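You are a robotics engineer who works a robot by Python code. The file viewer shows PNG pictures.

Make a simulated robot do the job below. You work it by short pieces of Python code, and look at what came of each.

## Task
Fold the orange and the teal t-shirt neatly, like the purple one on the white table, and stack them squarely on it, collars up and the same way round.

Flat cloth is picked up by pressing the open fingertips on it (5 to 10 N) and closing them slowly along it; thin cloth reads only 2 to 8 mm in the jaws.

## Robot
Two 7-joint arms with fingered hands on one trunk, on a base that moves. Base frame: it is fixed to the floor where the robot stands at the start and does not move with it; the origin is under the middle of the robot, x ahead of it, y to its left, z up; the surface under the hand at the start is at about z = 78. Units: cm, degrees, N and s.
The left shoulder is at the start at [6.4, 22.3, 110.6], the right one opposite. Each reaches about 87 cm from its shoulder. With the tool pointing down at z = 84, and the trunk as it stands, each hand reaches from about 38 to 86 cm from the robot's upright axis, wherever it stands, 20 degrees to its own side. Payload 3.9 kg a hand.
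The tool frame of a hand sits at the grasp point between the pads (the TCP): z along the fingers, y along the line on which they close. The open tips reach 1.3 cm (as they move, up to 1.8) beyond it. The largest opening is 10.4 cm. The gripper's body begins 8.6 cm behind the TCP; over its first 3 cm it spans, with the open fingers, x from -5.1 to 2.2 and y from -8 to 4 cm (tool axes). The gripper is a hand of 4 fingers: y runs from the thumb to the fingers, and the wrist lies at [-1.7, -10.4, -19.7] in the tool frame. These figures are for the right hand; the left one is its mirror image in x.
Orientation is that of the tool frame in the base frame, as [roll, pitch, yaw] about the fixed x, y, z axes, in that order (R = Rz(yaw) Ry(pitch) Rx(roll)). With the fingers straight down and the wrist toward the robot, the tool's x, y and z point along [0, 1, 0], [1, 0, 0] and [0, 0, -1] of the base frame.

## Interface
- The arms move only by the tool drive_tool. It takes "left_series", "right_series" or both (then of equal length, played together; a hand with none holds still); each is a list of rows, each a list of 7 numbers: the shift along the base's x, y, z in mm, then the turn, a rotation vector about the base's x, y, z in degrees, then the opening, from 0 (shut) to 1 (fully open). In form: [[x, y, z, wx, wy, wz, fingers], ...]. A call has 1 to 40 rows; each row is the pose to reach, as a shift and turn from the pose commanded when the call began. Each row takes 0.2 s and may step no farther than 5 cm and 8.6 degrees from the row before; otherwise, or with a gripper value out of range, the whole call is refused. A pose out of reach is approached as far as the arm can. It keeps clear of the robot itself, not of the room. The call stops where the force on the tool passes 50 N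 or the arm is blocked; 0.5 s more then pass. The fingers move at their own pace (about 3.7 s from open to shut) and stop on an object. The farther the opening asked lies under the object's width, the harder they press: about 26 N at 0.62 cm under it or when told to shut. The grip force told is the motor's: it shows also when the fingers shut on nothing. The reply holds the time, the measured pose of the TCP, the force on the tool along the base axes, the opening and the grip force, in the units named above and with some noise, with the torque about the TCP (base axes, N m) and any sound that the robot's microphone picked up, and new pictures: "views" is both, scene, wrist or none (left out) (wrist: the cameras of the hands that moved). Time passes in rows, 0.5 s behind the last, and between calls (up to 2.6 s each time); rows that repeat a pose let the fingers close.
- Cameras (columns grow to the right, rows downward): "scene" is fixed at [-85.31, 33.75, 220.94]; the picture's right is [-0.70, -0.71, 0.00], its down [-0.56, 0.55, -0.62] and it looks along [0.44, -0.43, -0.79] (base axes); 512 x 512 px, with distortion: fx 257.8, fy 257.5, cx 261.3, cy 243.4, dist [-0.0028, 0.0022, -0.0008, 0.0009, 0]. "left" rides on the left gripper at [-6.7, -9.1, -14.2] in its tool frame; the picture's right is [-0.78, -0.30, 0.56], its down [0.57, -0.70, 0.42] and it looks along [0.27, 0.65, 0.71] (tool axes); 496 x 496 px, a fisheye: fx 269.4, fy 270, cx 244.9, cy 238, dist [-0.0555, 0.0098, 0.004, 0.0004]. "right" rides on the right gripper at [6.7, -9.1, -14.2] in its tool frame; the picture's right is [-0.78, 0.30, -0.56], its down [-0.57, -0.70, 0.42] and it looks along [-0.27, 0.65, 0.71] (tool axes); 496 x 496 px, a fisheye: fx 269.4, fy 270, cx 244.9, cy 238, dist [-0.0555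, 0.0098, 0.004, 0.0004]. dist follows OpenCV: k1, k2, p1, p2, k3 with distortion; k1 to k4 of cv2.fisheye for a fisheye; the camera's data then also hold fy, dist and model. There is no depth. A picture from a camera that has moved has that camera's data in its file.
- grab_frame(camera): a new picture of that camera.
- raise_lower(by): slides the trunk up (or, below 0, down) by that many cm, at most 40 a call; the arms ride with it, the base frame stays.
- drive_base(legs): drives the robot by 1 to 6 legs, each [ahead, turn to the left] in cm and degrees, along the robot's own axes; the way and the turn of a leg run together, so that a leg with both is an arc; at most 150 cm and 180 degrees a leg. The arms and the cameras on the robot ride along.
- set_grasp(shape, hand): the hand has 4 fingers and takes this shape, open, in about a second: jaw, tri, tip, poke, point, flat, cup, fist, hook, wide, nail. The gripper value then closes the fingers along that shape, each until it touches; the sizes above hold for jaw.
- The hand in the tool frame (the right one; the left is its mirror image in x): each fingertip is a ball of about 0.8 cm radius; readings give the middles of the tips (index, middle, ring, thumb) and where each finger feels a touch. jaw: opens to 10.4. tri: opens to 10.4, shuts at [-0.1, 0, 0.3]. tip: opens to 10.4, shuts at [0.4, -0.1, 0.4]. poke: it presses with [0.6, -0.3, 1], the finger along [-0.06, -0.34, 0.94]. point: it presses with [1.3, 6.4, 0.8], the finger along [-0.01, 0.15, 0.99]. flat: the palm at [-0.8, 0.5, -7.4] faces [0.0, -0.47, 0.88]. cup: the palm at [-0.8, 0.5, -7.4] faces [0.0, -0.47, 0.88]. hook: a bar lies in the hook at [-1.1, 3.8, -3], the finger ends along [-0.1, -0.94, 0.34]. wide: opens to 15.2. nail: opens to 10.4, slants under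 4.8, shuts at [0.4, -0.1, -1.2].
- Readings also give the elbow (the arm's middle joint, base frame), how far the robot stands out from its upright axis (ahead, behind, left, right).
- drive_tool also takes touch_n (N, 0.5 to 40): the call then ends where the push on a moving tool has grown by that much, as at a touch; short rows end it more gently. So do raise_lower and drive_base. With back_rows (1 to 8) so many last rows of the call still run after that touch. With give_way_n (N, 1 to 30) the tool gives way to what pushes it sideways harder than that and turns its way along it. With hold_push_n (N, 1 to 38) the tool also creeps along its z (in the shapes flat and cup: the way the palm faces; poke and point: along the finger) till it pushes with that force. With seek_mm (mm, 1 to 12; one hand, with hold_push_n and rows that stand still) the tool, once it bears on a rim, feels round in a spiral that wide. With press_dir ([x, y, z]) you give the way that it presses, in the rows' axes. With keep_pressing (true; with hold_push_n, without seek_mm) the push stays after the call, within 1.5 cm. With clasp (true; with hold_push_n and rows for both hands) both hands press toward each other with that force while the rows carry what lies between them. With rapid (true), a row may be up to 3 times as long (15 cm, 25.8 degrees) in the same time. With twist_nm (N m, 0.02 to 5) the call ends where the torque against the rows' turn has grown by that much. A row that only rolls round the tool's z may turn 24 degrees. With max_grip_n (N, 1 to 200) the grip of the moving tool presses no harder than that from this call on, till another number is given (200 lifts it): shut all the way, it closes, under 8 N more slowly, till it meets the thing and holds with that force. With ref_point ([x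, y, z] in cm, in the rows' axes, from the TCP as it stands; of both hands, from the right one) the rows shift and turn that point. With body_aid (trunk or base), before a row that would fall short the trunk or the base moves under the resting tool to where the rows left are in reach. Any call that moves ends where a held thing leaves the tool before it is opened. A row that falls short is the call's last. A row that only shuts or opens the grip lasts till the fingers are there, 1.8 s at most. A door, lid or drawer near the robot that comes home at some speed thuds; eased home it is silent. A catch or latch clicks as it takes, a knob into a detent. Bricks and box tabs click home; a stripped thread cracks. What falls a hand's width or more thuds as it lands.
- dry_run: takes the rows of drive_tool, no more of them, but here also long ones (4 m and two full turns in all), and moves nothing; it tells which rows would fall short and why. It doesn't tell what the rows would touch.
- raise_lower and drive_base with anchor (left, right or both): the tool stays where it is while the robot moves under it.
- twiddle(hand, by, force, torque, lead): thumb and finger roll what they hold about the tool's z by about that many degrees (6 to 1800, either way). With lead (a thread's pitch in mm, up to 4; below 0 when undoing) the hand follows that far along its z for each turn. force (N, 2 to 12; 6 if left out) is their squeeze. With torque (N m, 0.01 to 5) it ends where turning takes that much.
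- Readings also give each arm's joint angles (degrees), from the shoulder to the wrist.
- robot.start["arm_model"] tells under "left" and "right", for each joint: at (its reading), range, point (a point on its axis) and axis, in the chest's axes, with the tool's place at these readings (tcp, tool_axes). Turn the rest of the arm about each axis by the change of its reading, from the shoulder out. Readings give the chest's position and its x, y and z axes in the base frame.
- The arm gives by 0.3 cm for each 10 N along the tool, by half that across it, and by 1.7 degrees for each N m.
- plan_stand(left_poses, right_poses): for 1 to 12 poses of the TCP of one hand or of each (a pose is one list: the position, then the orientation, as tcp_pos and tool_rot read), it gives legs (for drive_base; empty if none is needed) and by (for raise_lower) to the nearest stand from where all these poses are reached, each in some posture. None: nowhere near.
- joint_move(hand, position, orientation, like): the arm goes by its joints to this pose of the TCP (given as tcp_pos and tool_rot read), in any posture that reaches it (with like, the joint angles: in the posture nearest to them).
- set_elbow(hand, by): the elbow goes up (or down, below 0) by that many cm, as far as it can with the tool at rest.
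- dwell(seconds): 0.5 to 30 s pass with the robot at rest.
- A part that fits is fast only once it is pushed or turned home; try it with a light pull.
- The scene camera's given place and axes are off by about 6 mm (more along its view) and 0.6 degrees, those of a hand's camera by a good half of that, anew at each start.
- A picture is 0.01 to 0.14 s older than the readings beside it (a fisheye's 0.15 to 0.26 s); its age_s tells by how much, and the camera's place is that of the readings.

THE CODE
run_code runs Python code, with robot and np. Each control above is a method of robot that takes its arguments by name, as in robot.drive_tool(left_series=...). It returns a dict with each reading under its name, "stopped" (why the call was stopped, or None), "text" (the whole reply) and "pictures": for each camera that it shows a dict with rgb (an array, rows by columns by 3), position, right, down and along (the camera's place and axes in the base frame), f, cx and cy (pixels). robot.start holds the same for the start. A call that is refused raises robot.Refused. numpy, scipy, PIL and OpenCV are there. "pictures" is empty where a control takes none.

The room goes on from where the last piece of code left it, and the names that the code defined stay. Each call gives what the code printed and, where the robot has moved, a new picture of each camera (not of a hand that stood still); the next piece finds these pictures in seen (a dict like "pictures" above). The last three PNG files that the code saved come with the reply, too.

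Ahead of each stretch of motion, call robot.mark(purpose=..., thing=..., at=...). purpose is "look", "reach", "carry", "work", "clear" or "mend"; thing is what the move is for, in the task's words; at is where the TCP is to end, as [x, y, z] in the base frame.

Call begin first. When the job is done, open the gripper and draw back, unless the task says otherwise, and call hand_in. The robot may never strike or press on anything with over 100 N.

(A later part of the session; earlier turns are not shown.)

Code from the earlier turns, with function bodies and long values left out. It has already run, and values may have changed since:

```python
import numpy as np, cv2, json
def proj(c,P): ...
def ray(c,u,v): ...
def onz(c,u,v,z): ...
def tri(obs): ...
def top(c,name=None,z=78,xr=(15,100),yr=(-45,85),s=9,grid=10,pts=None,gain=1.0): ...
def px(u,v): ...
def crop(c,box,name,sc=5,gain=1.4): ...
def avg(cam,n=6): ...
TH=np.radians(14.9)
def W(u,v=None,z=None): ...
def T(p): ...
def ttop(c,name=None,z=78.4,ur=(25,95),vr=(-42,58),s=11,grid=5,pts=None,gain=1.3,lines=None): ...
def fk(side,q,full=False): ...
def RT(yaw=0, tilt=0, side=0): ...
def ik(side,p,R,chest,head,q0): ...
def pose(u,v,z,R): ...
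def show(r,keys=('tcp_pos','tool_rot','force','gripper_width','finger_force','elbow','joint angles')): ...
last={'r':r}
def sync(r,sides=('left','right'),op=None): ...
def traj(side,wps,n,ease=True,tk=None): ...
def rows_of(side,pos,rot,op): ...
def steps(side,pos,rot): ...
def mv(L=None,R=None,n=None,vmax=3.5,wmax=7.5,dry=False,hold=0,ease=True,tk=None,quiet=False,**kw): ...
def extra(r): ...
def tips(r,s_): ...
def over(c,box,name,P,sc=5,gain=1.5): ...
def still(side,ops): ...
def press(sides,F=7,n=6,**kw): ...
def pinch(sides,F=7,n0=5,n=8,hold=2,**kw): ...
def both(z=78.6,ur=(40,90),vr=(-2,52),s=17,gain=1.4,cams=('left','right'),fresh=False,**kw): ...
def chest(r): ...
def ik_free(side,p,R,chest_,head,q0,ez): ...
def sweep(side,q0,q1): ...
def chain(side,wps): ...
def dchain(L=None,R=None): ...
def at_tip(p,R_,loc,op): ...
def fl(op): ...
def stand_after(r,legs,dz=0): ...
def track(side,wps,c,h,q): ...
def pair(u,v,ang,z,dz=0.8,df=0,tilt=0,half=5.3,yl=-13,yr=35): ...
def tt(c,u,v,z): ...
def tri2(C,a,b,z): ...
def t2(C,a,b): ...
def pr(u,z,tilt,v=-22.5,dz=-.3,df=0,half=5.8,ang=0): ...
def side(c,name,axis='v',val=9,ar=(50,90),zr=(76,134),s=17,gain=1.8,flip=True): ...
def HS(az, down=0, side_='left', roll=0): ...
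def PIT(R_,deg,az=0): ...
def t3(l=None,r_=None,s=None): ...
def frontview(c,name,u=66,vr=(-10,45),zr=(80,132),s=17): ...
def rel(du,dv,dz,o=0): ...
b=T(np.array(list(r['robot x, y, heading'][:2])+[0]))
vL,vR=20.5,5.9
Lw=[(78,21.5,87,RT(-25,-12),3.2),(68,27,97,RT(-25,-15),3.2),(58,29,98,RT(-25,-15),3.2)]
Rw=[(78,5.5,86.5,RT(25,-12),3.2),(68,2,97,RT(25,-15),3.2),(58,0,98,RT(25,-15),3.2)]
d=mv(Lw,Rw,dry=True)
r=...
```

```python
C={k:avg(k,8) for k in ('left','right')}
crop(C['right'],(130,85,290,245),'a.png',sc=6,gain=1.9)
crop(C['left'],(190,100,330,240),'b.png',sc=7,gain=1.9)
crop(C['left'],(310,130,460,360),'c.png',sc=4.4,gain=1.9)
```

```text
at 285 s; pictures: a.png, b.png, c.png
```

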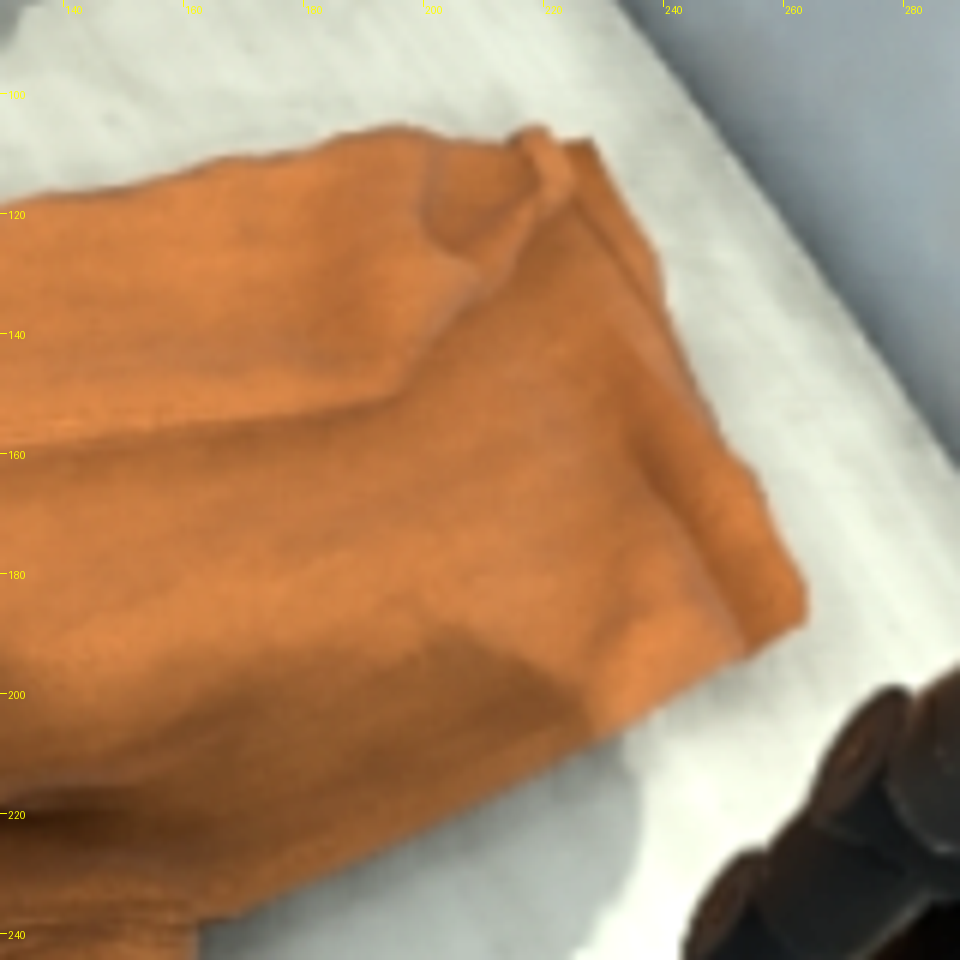

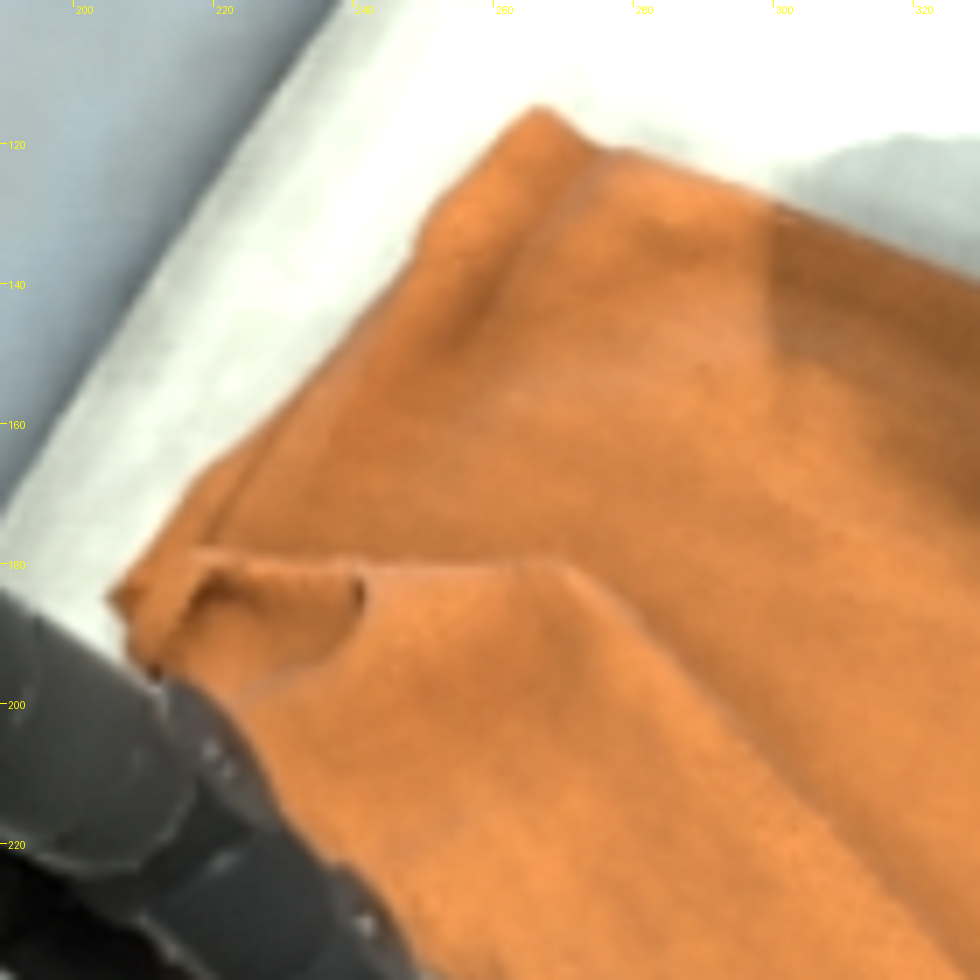

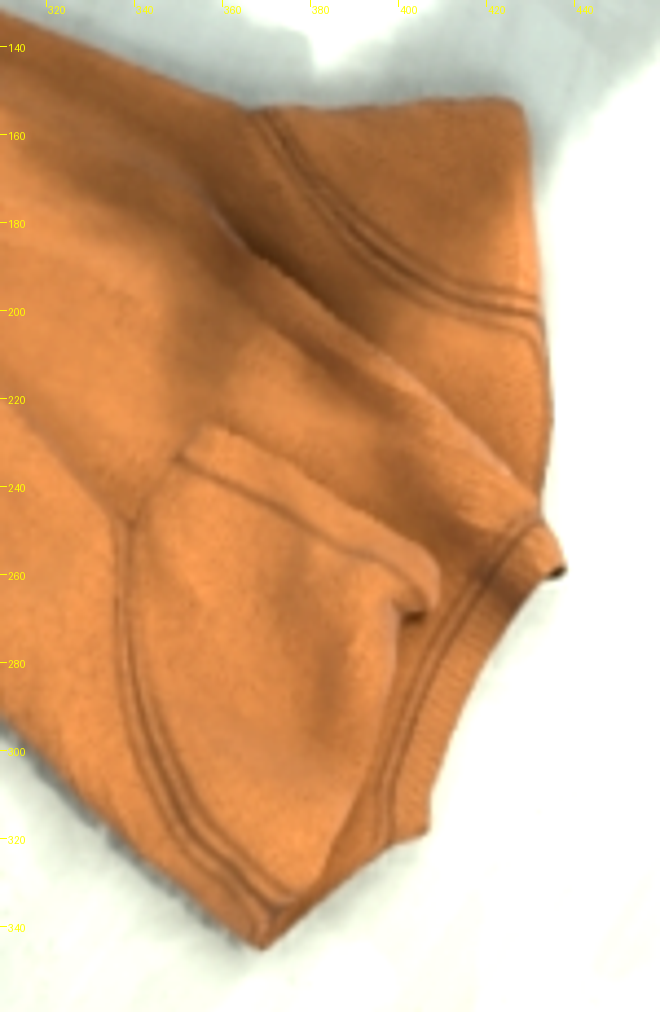

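```python
def bpos():
    r=last['r'];x,y,h=r['robot x, y, heading'];return np.round(T(np.array([x,y,0]))[:2],1),round(h-np.degrees(TH),1),r['chest position'][2]
print(bpos())
def sh(wp,du,dz=0,dv=0): return [(w[0]+du,w[1]+dv,w[2]+dz)+tuple(w[3:]) for w in wp]
def path(vL,vR):
    base=[(48.8,79.7,0),(56,100,20),(72,119,40),(78,122,45),(76,117,45),(58,97,25),(43.5,81,10)]
    return [(u,vL,z,RT(-25,t),0) for u,z,t in base],[(u,vR,z,RT(25,t),0) for u,z,t in base]
Lw,Rw=path(28,7.5)
for du in (0,5,8,11):
    print(du,end=' ');dchain(sh(Lw,du),sh(Rw,du))
```

```text
(array([15.6, 13.7]), np.float64(0.4), 117.52)
0 ["left hand would fall short: row 1, 2, 3, 4, 5, 6, 7 (row 1: the arm would meet the robot's body; short by 6.7 cm and 5.0 degrees; another posture of the arm reaches the last pose; with body_aid the robot looks for a place from which the rows are in reach)", "right hand would fall short: row 2, 3, 4, 5, 6, 7 (row 2: the arm would meet the robot's body; short by 18.2 cm and 17.0 degrees; the last pose is in reach with the trunk moved by 5.0 cm; with body_aid the robot looks for a place from which the rows are in reach)"]
5 ["left hand would fall short: row 2, 3, 4, 6, 7 (row 2: the arm would meet the robot's body; short by 12.0 cm and 11.0 degrees; another posture of the arm reaches the last pose; with body_aid the robot looks for a place from which the rows are in reach)"]
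8 ["left hand would fall short: row 7 (row 7: the arm would meet the robot's body; short by 10.5 cm and 7.0 degrees; another posture of the arm reaches the last pose; with body_aid the robot looks for a place from which the rows are in reach)"]
11 ['every row is in reach']
at 285 s; pictures: scene
```

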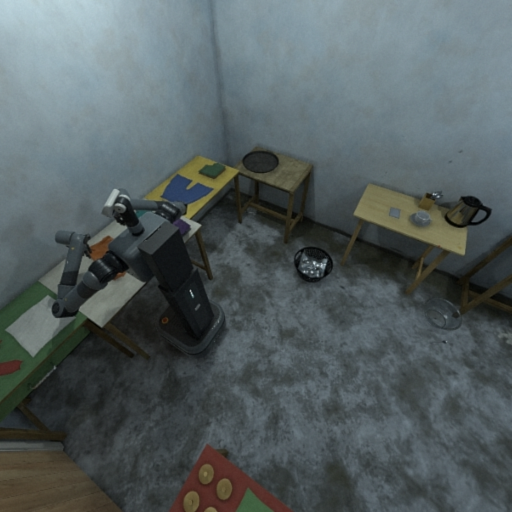

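```python
robot.mark(purpose="reach",thing="orange t-shirt shoulders",at=list(W(48.5,27.5,80)))
r=robot.drive_base(legs=[[-12,0]]);last['r']=r;sync(r);print(bpos())
def ydir(yaw): return np.array([np.cos(np.radians(yaw)),np.sin(np.radians(yaw))])
pL=np.array([46.9,28.0])+1.6*ydir(-22);pR=np.array([48.9,8.6])+1.6*ydir(24);print(pL,pR)
Lw=[(pL[0],pL[1],84,RT(-22,0),2.7)];Rw=[(pR[0],pR[1],83.5,RT(24,0),2.7)]
d=mv(Lw,Rw,dry=True)
if 'every row' in d['text']:
    r=mv(Lw,Rw)
    TP=[T(p) for s_ in ('left','right') for p in tips(r,s_)]
    C=both(z=78.8,ur=(38,68),vr=(-2,38),s=25,pts=TP)
```

```text
(array([ 3.2, 13.3]), np.float64(0.2), 117.52)
[48.38349417 27.40062945] [50.36167273  9.25077863]
rows 7 [[2.6, 2.7], [3.3, 2.7]] every row is in reach
left fingertips at the last pose, as now bent (base frame): [[42.1, 37.7, 83.6], [42.3, 39.7, 83.6], [42.6, 41.8, 84.0], [37.3, 39.2, 83.7]]
right fingertips at the last pose, as now bent (base frame): [[47.7, 24.1, 83.0], [48.9, 22.6, 83.0], [50.3, 20.9, 83.4], [44.5, 20.4, 83.1]]
t 288.9 stopped: None base [-0.38, 13.65, 15.1] chest [-0.39, 13.73, 117.58]
left T [48.43 27.39 83.93] rot [-180.0, 0.0, 82.8] F [0.0, 0.1, 0.3] w 2.87 ff 0.2 elb [14. 57. 98.] q [4.7, 49.8, -37.0, 134.6, 20.4, -69.3, 36.5]
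right T [50.48  9.32 83.44] rot [-179.9, 0.0, 129.1] F [0.1, 0.0, 0.2] w 2.78 ff 0.0 elb [ 22. -24.  96.] q [19.1, 38.6, -50.7, 125.7, 14.6, -74.8, 44.0]
at 289 s; pictures: scene, right, left, a.png, b.png
```

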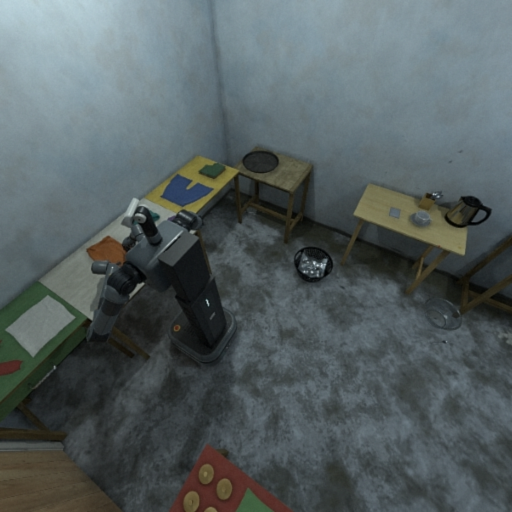

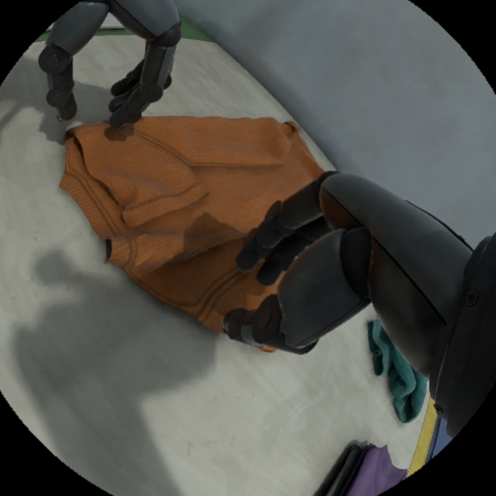

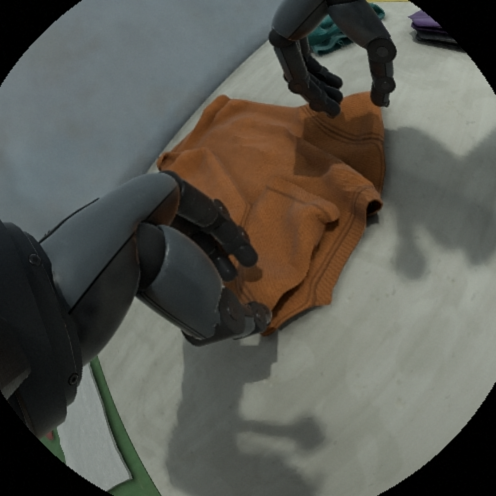

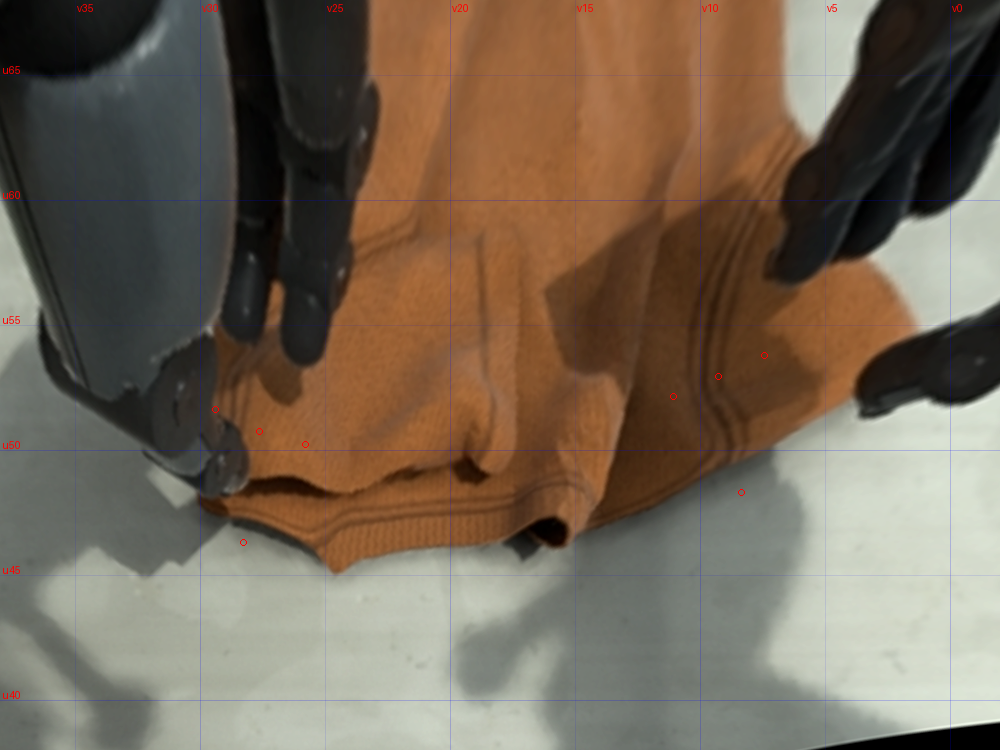

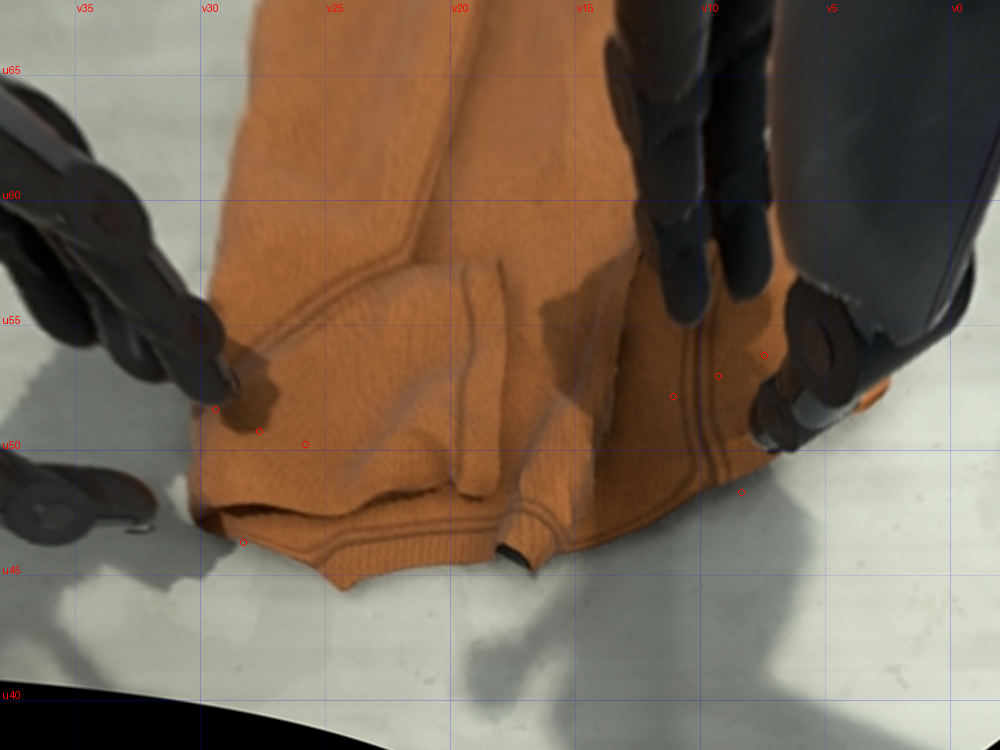

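```python
r=mv([(pL[0],pL[1],80.4,RT(-22,0),2.7)],[(pR[0]-0.1,pR[1],79.7,RT(24,0),2.7)],n=4,quiet=True)
r=pinch(['left','right'],F=7);show(r)
robot.mark(purpose="mend",thing="orange t-shirt",at=list(W(76,28,121)))
l=T(r['left_tcp_pos']);q=T(r['right_tcp_pos'])
r=mv([(l[0]+2,l[1],88,RT(-22,8),0)],[(q[0]+1.5,q[1],87.5,RT(24,8),0)],n=6)
C={k:avg(k,2) for k in ('left','right')}
crop(C['right'],(0,60,350,420),'a.png',sc=2.7,gain=1.7);crop(C['left'],(146,60,496,420),'b.png',sc=2.7,gain=1.7)
```

```text
t 293.7 stopped: None base [-0.38, 13.65, 15.1] chest [-0.51, 13.68, 117.57]
left T [48.5  27.32 79.95] rot [179.5, 0.1, 82.8] F [0.3, 0.0, 7.4] w 0.67 ff 26.3 elb [13. 56. 97.] q [2.4, 47.9, -39.8, 129.3, 15.8, -63.2, 36.0]
right T [50.41  9.37 79.12] rot [179.6, 0.0, 128.9] F [0.2, 0.5, 7.5] w 0.49 ff 26.3 elb [ 21. -24.  95.] q [16.2, 37.5, -53.3, 120.4, 9.7, -68.3, 44.4]
t 295.4 stopped: None base [-0.37, 13.65, 15.1] chest [-0.39, 13.74, 117.57]
left T [50.47 27.4  87.69] rot [172.3, -0.1, 83.1] F [0.2, -0.1, 0.2] w 0.52 ff 25.9 elb [14. 57. 98.] q [3.6, 50.1, -33.2, 136.9, 18.0, -65.4, 36.7]
right T [51.92  9.29 87.06] rot [172.6, 0.0, 129.0] F [-0.3, 0.1, 0.2] w 0.46 ff 26.3 elb [ 21. -25.  96.] q [17.7, 39.5, -48.1, 129.1, 10.4, -71.7, 44.0]
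at 296 s; pictures: scene, right, left, a.png, b.png
```

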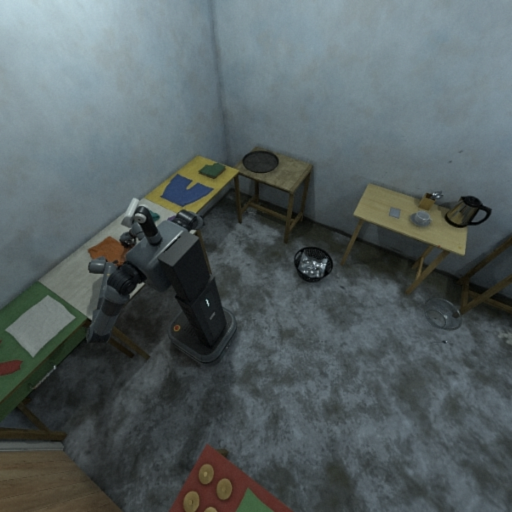

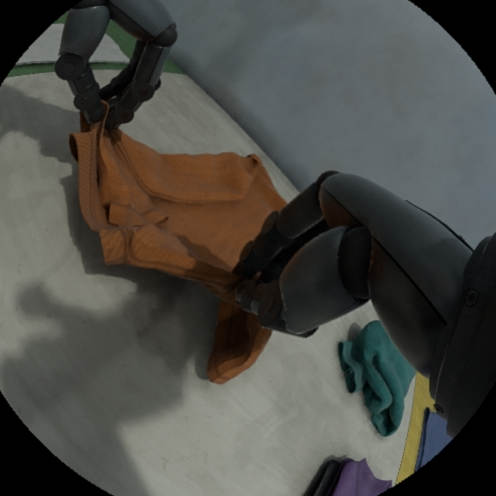

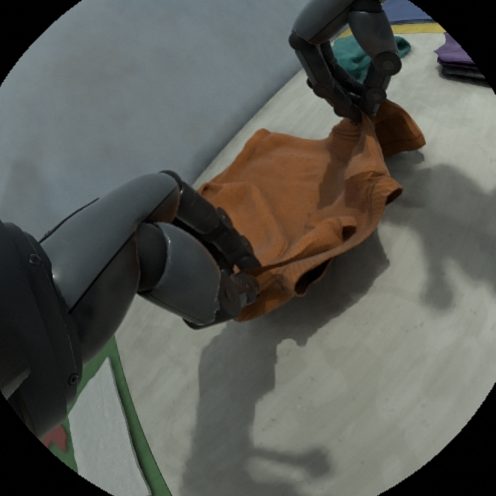

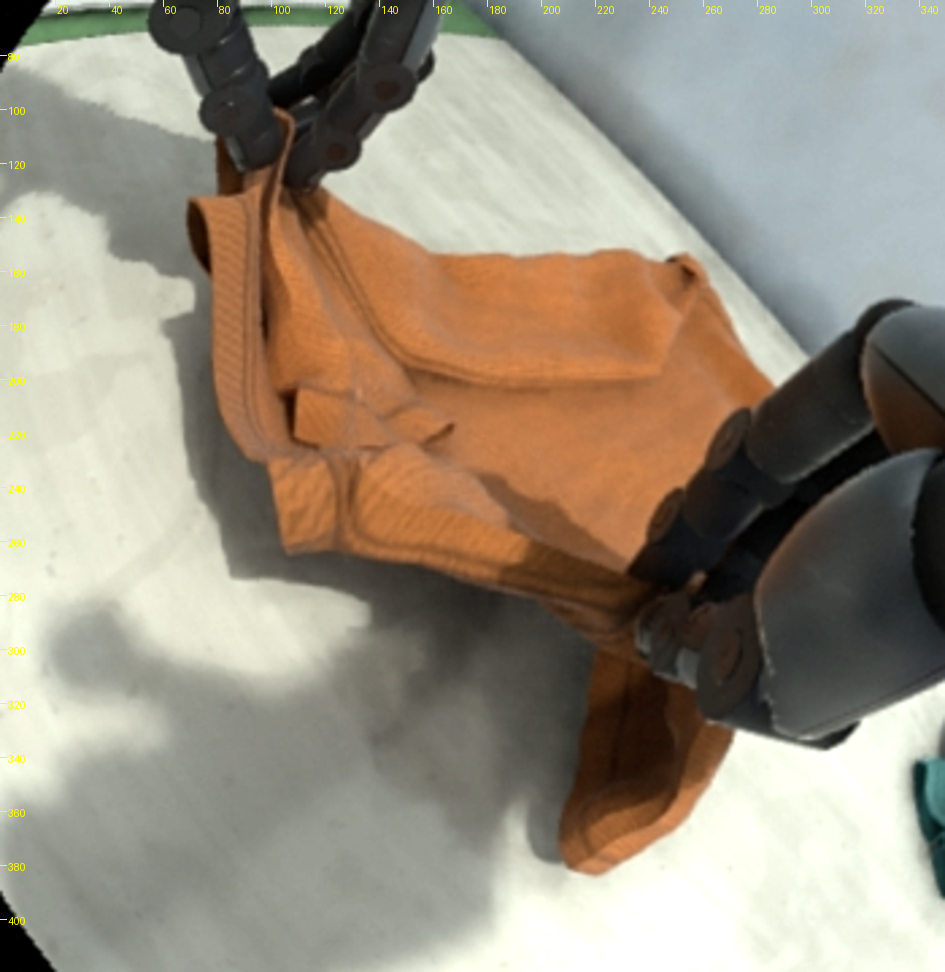

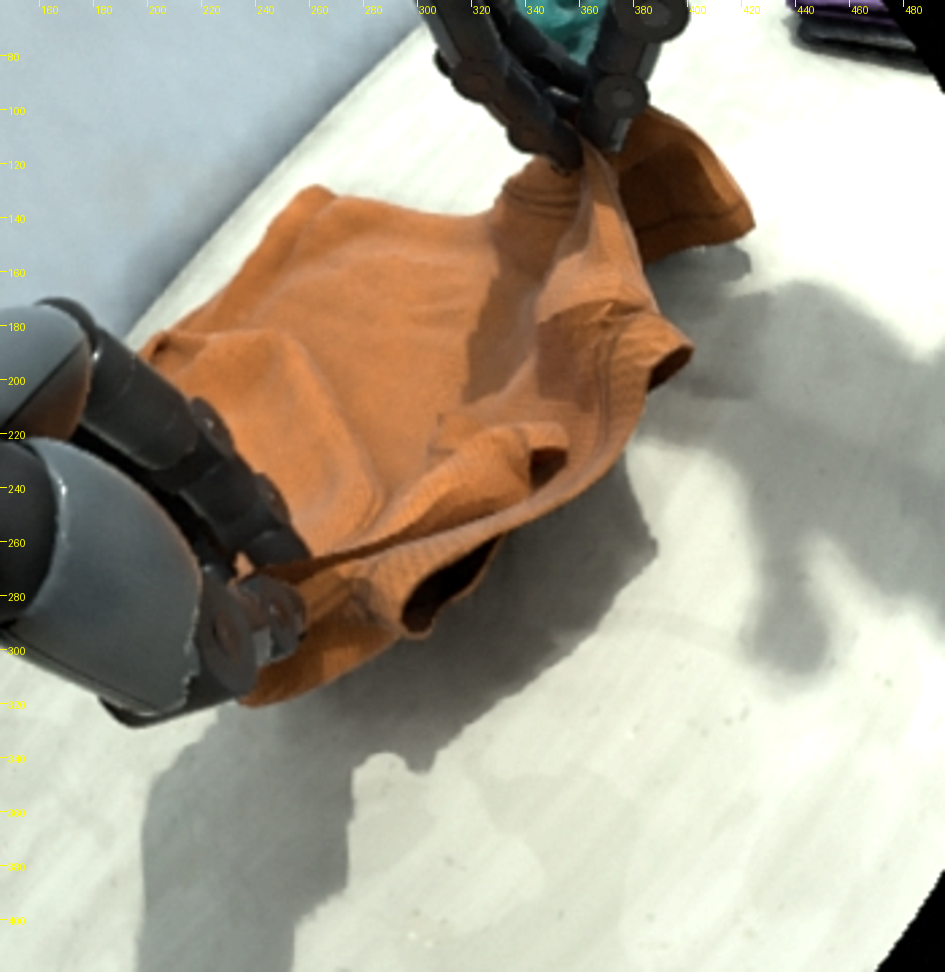

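```python
Lw=[(57,27.8,101,RT(-23,22),0),(68,28.2,117,RT(-25,40),0),(75,28.2,121,RT(-25,45),0)]
Rw=[(57.5,8.6,100.5,RT(24,22),0),(68,8.0,116.5,RT(25,40),0),(75,8.0,120.5,RT(25,45),0)]
d=mv(Lw,Rw,dry=True,vmax=3)
if 'every row' in d['text']:
    r=mv(Lw,Rw,vmax=3,hold=2)
    C={k:avg(k,1) for k in ('left','right','scene')}
    frontview(C['left'],'a.png',u=75,zr=(74,128));frontview(C['right'],'b.png',u=75,zr=(74,128));frontview(avg('scene',4),'c.png',u=75,zr=(74,128))
```

```text
rows 29 [[3.0, 2.4], [2.9, 2.4]] every row is in reach
left fingertips at the last pose, as now bent (base frame): [[66.2, 45.6, 121.3], [66.2, 47.5, 121.0], [66.0, 49.5, 121.0], [65.0, 46.4, 120.5]]
right fingertips at the last pose, as now bent (base frame): [[70.6, 28.1, 120.5], [71.7, 26.6, 120.5], [72.6, 24.8, 120.4], [70.3, 26.8, 119.9]]
t 301.8 stopped: None base [-0.37, 13.65, 15.1] chest [-0.36, 13.73, 117.49]
left T [ 74.95  28.29 120.62] rot [135.6, 0.2, 80.0] F [0.1, -0.2, -0.1] w 0.49 ff 25.5 elb [ 32.  52. 106.] q [45.6, 44.4, -18.3, 106.0, 39.1, -48.2, 23.3]
right T [ 74.96   7.92 120.03] rot [135.3, 0.1, 130.1] F [-0.4, -0.4, 0.0] w 0.43 ff 25.7 elb [ 35. -21. 106.] q [50.5, 36.1, -26.9, 104.6, 24.2, -50.7, 33.5]
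at 303 s; pictures: scene, right, left, a.png, b.png, c.png
```

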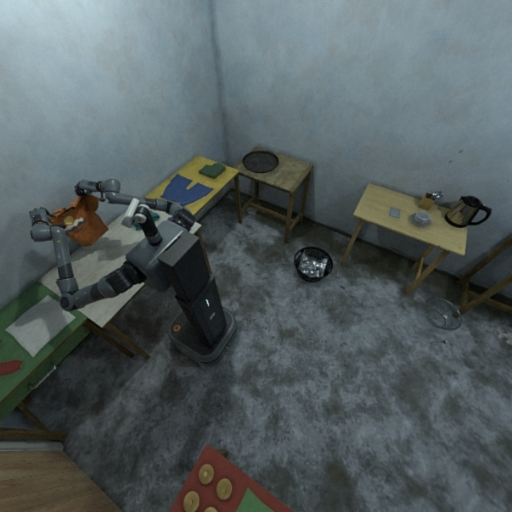

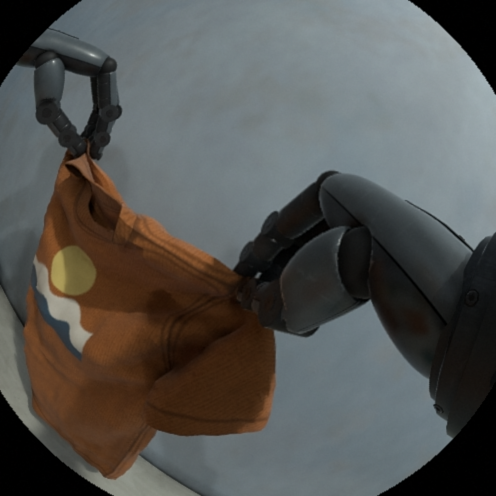

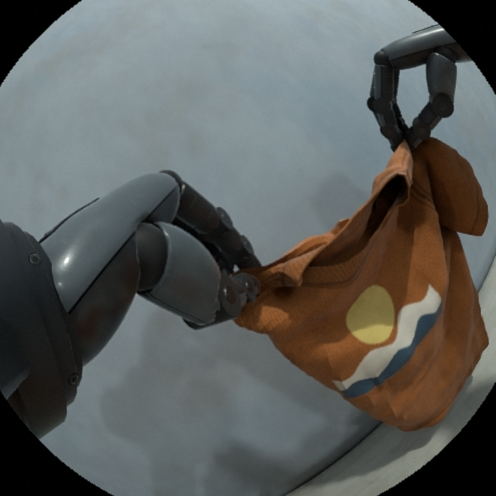

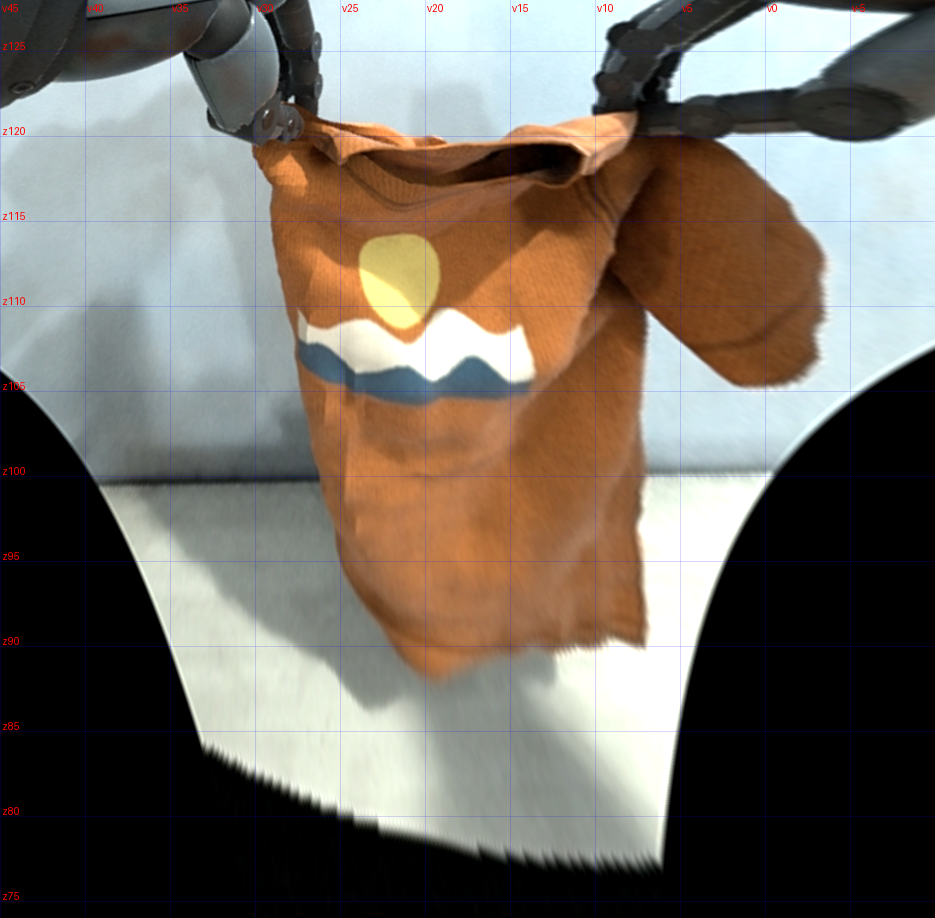

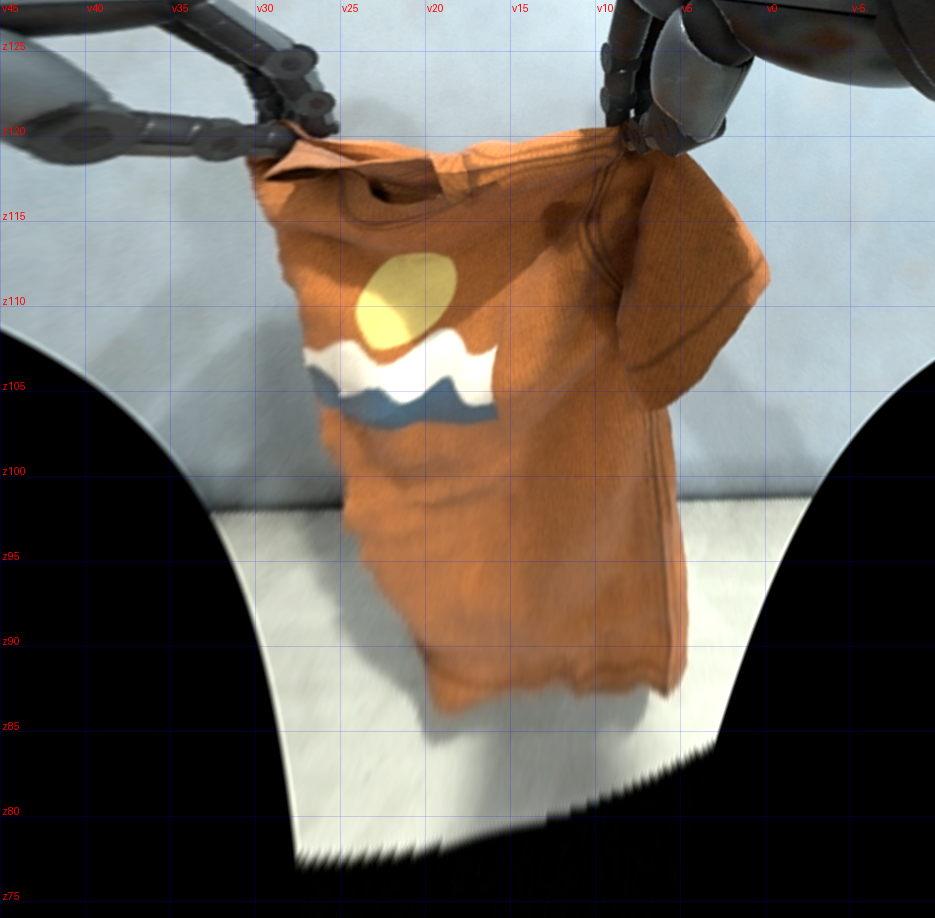

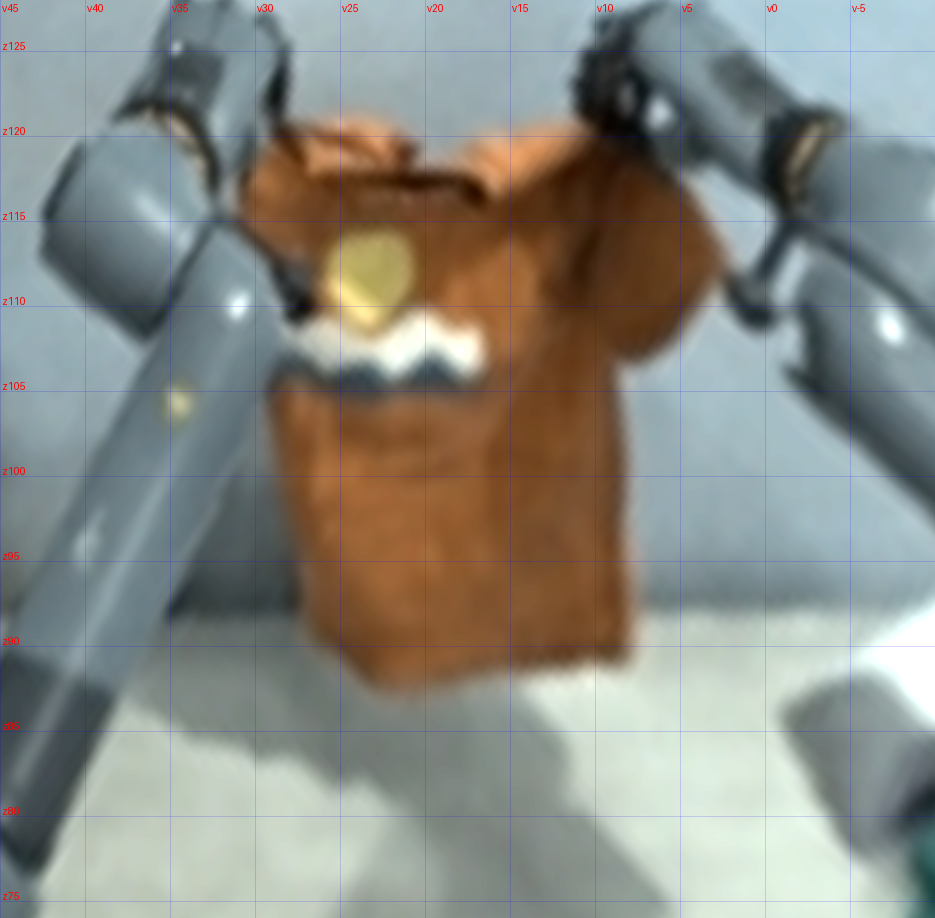

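```python
r=mv([(75,30.2,121,RT(-25,45),0)],[(75,6.0,120.6,RT(25,45),0)],n=6,ease=False,touch_n=1.5)
C={k:avg(k,3) for k in ('left','right','scene')}
frontview(C['left'],'a.png',u=75,zr=(74,128));frontview(C['right'],'b.png',u=75,zr=(74,128));frontview(avg('scene',4),'c.png',u=75,zr=(74,128))
```

```text
left resync, off by 0.82
right resync, off by 0.81
t 304.6 stopped: stopped in row 6 (right hand): the force on the tool changed by as much as was asked; the commanded pose now lies on the row's line, as far along as the tool got base [-0.37, 13.65, 15.1] chest [-0.35, 13.72, 117.49]
left T [ 74.96  29.52 120.54] rot [135.7, 0.2, 80.0] F [0.3, -0.9, 0.0] w 0.49 ff 25.8 elb [ 31.  53. 106.] q [44.8, 45.6, -17.2, 106.0, 41.1, -47.7, 22.0]
right T [ 74.99   6.64 120.1 ] rot [135.3, 0.0, 130.0] F [-0.7, 0.6, -0.1] w 0.43 ff 25.7 elb [ 35. -22. 106.] q [49.7, 37.6, -25.8, 105.1, 26.1, -50.3, 32.4]
at 306 s; pictures: scene, right, left, a.png, b.png, c.png
```

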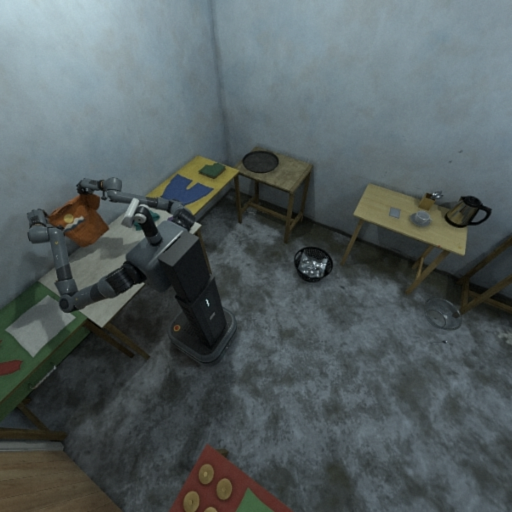

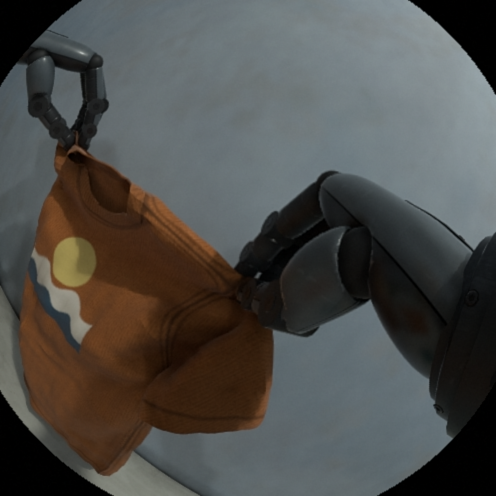

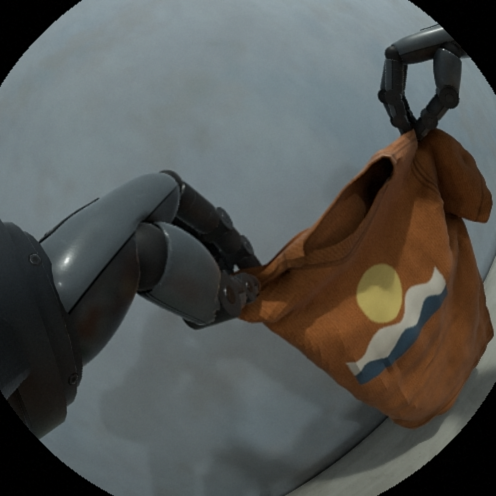

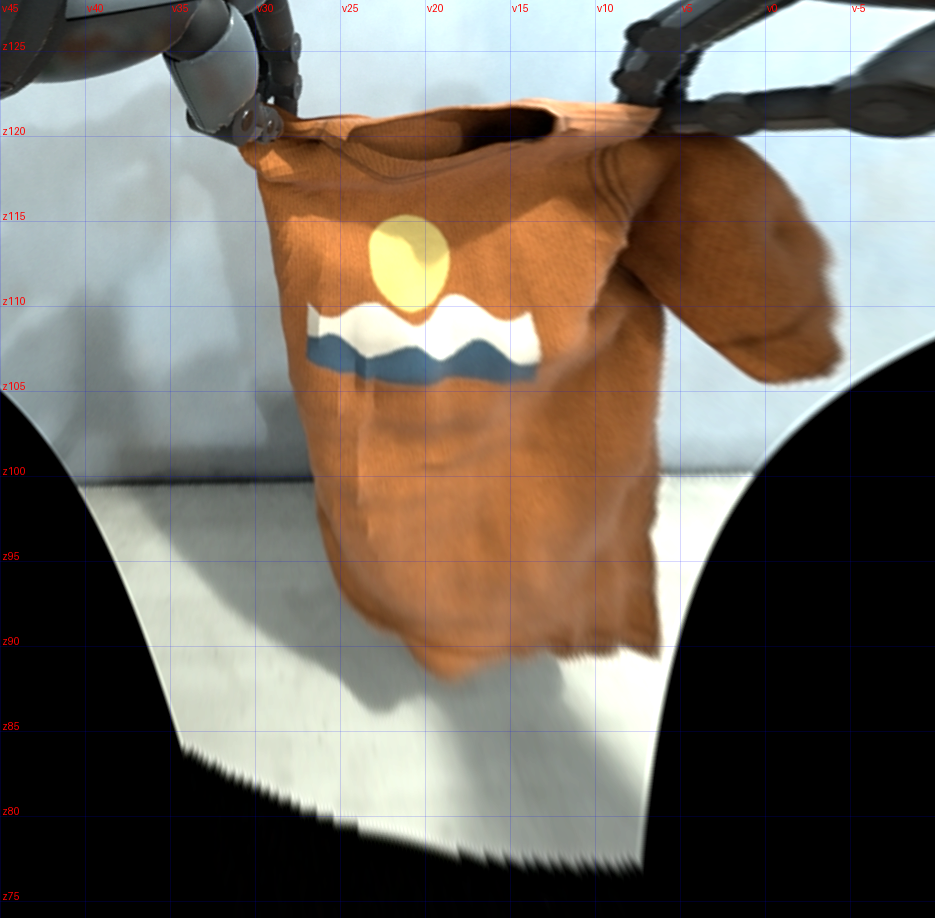

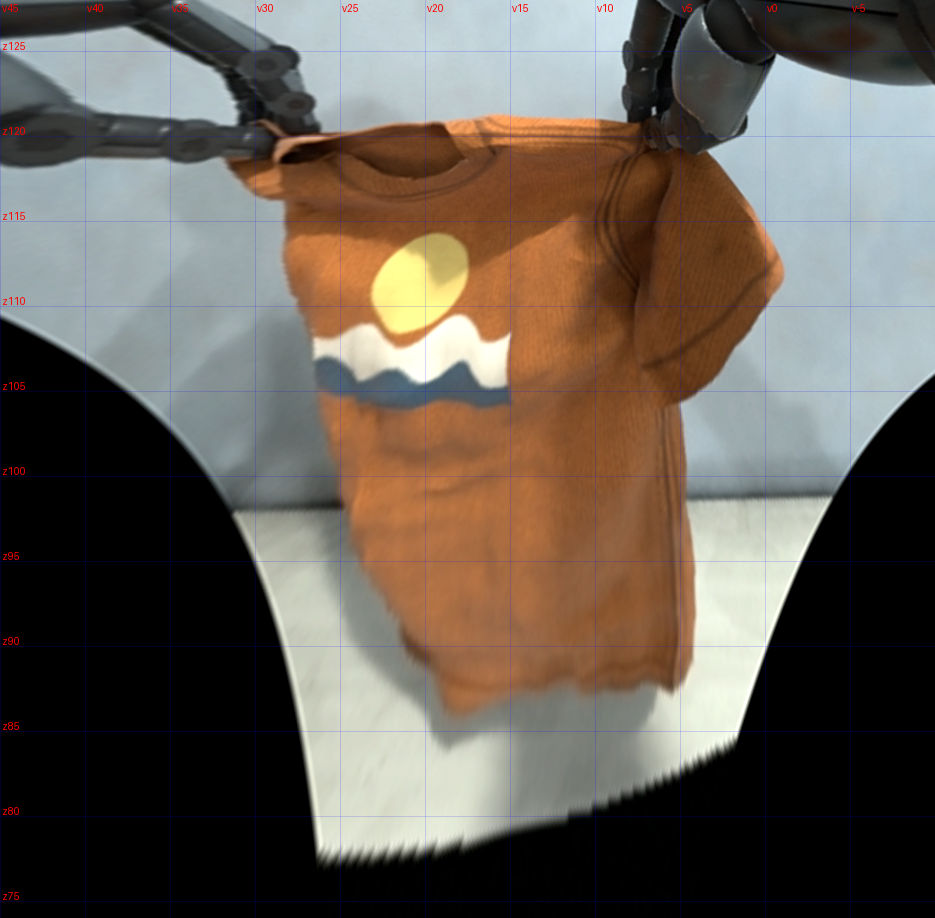

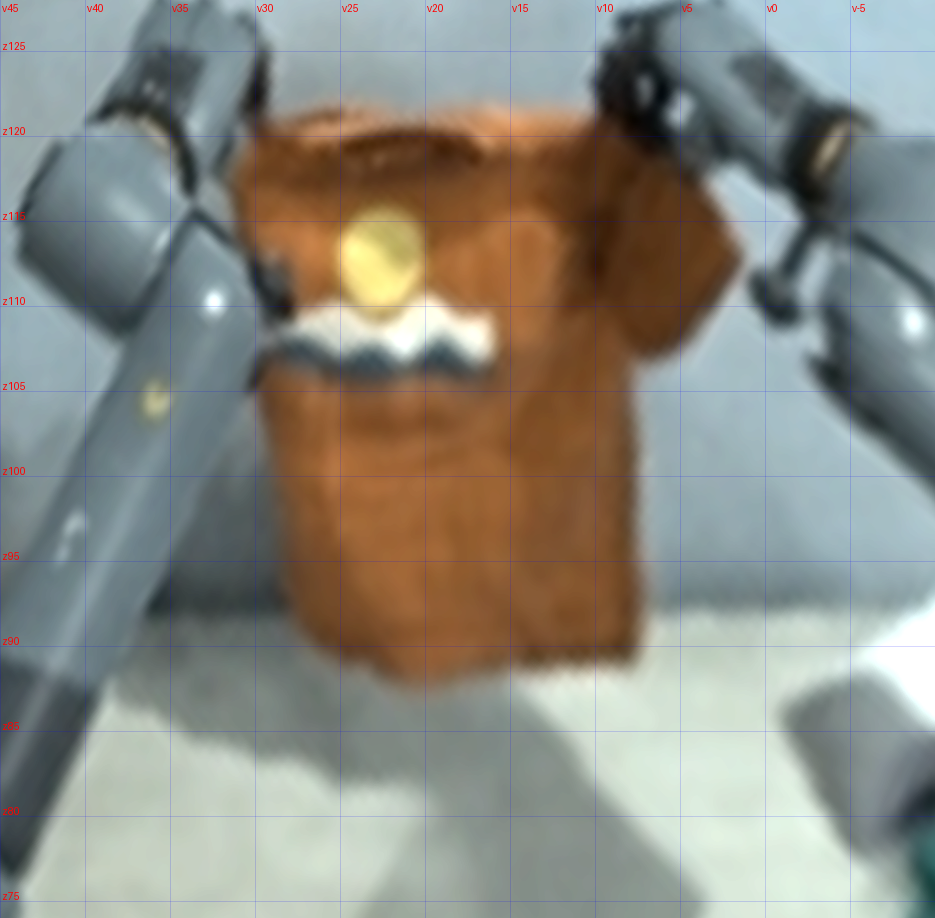

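```python
C={k:avg(k,8) for k in ('left','right','scene')}
crop(C['right'],(10,340,170,490),'a.png',sc=6,gain=2.6)
crop(C['left'],(350,290,496,440),'b.png',sc=6.5,gain=2.6)
print('corner R',t3((493,338),(103,474),None))
print('low',t3((410,428),(30,400),None))
print('armpit',t3((441,207),(168,372),None))
```

```text
corner R (array([76.1,  4.9, 86.4]), np.float64(0.6))
low (array([81.3, 22.6, 78.8]), np.float64(8.6))
armpit (array([ 75.7,   7.2, 111.7]), np.float64(10.0))
at 306 s; pictures: a.png, b.png
```

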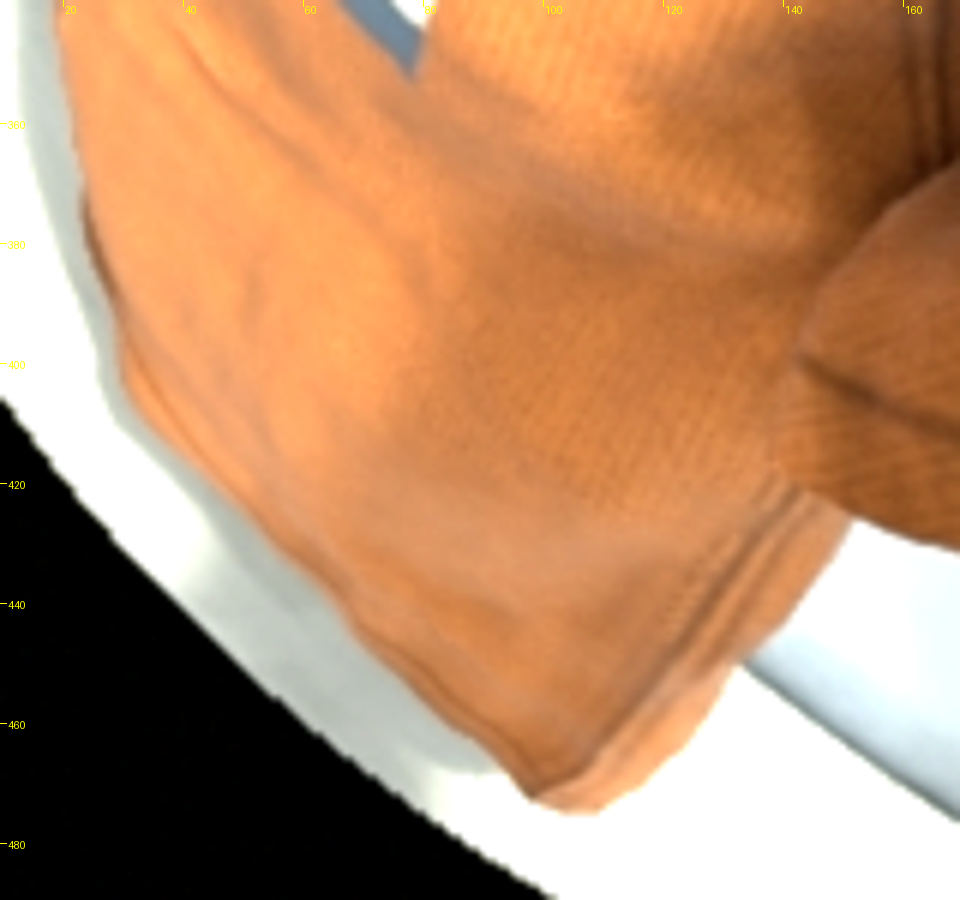

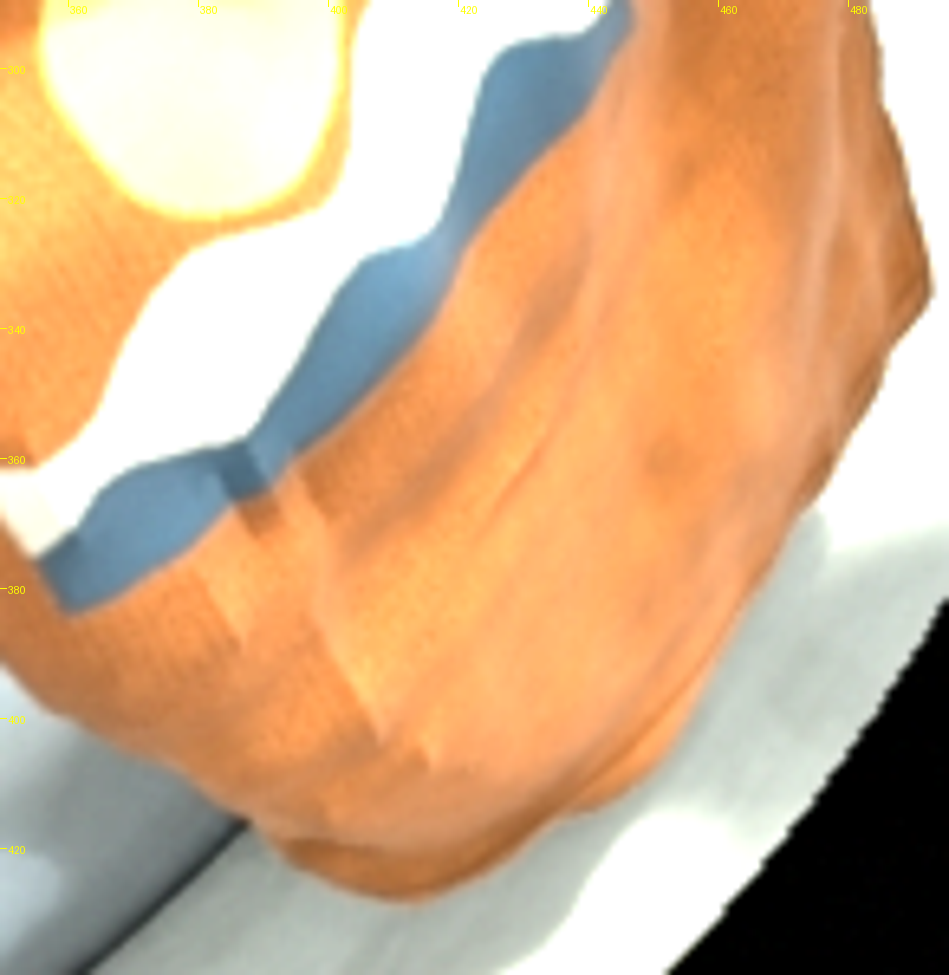

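```python
crop(C['right'],(120,260,300,450),'a.png',sc=5,gain=2.6)
crop(C['left'],(390,110,496,240),'b.png',sc=7,gain=2.6)
print('cuff top',t3((492,200),(264,428),None),t3((491,215),(264,428),None))
print('cuff low',t3((470,221),(148,426),None),t3((488,221),(148,426),None))
print('collar tips',t3((392,160),(128,182),None),t3((304,248),(70,156),None))
```

```text
cuff top (array([ 74.5,  -1.4, 109.8]), np.float64(20.6)) (array([ 75.9,  -1.8, 108.1]), np.float64(25.9))
cuff low (array([ 73. ,   5.6, 108.3]), np.float64(13.5)) (array([ 71.4,   5.4, 108.6]), np.float64(3.5))
collar tips (array([ 71. ,  16.2, 121.5]), np.float64(1.0)) (array([ 72.8,  25.1, 120. ]), np.float64(8.3))
at 306 s; pictures: a.png, b.png
```

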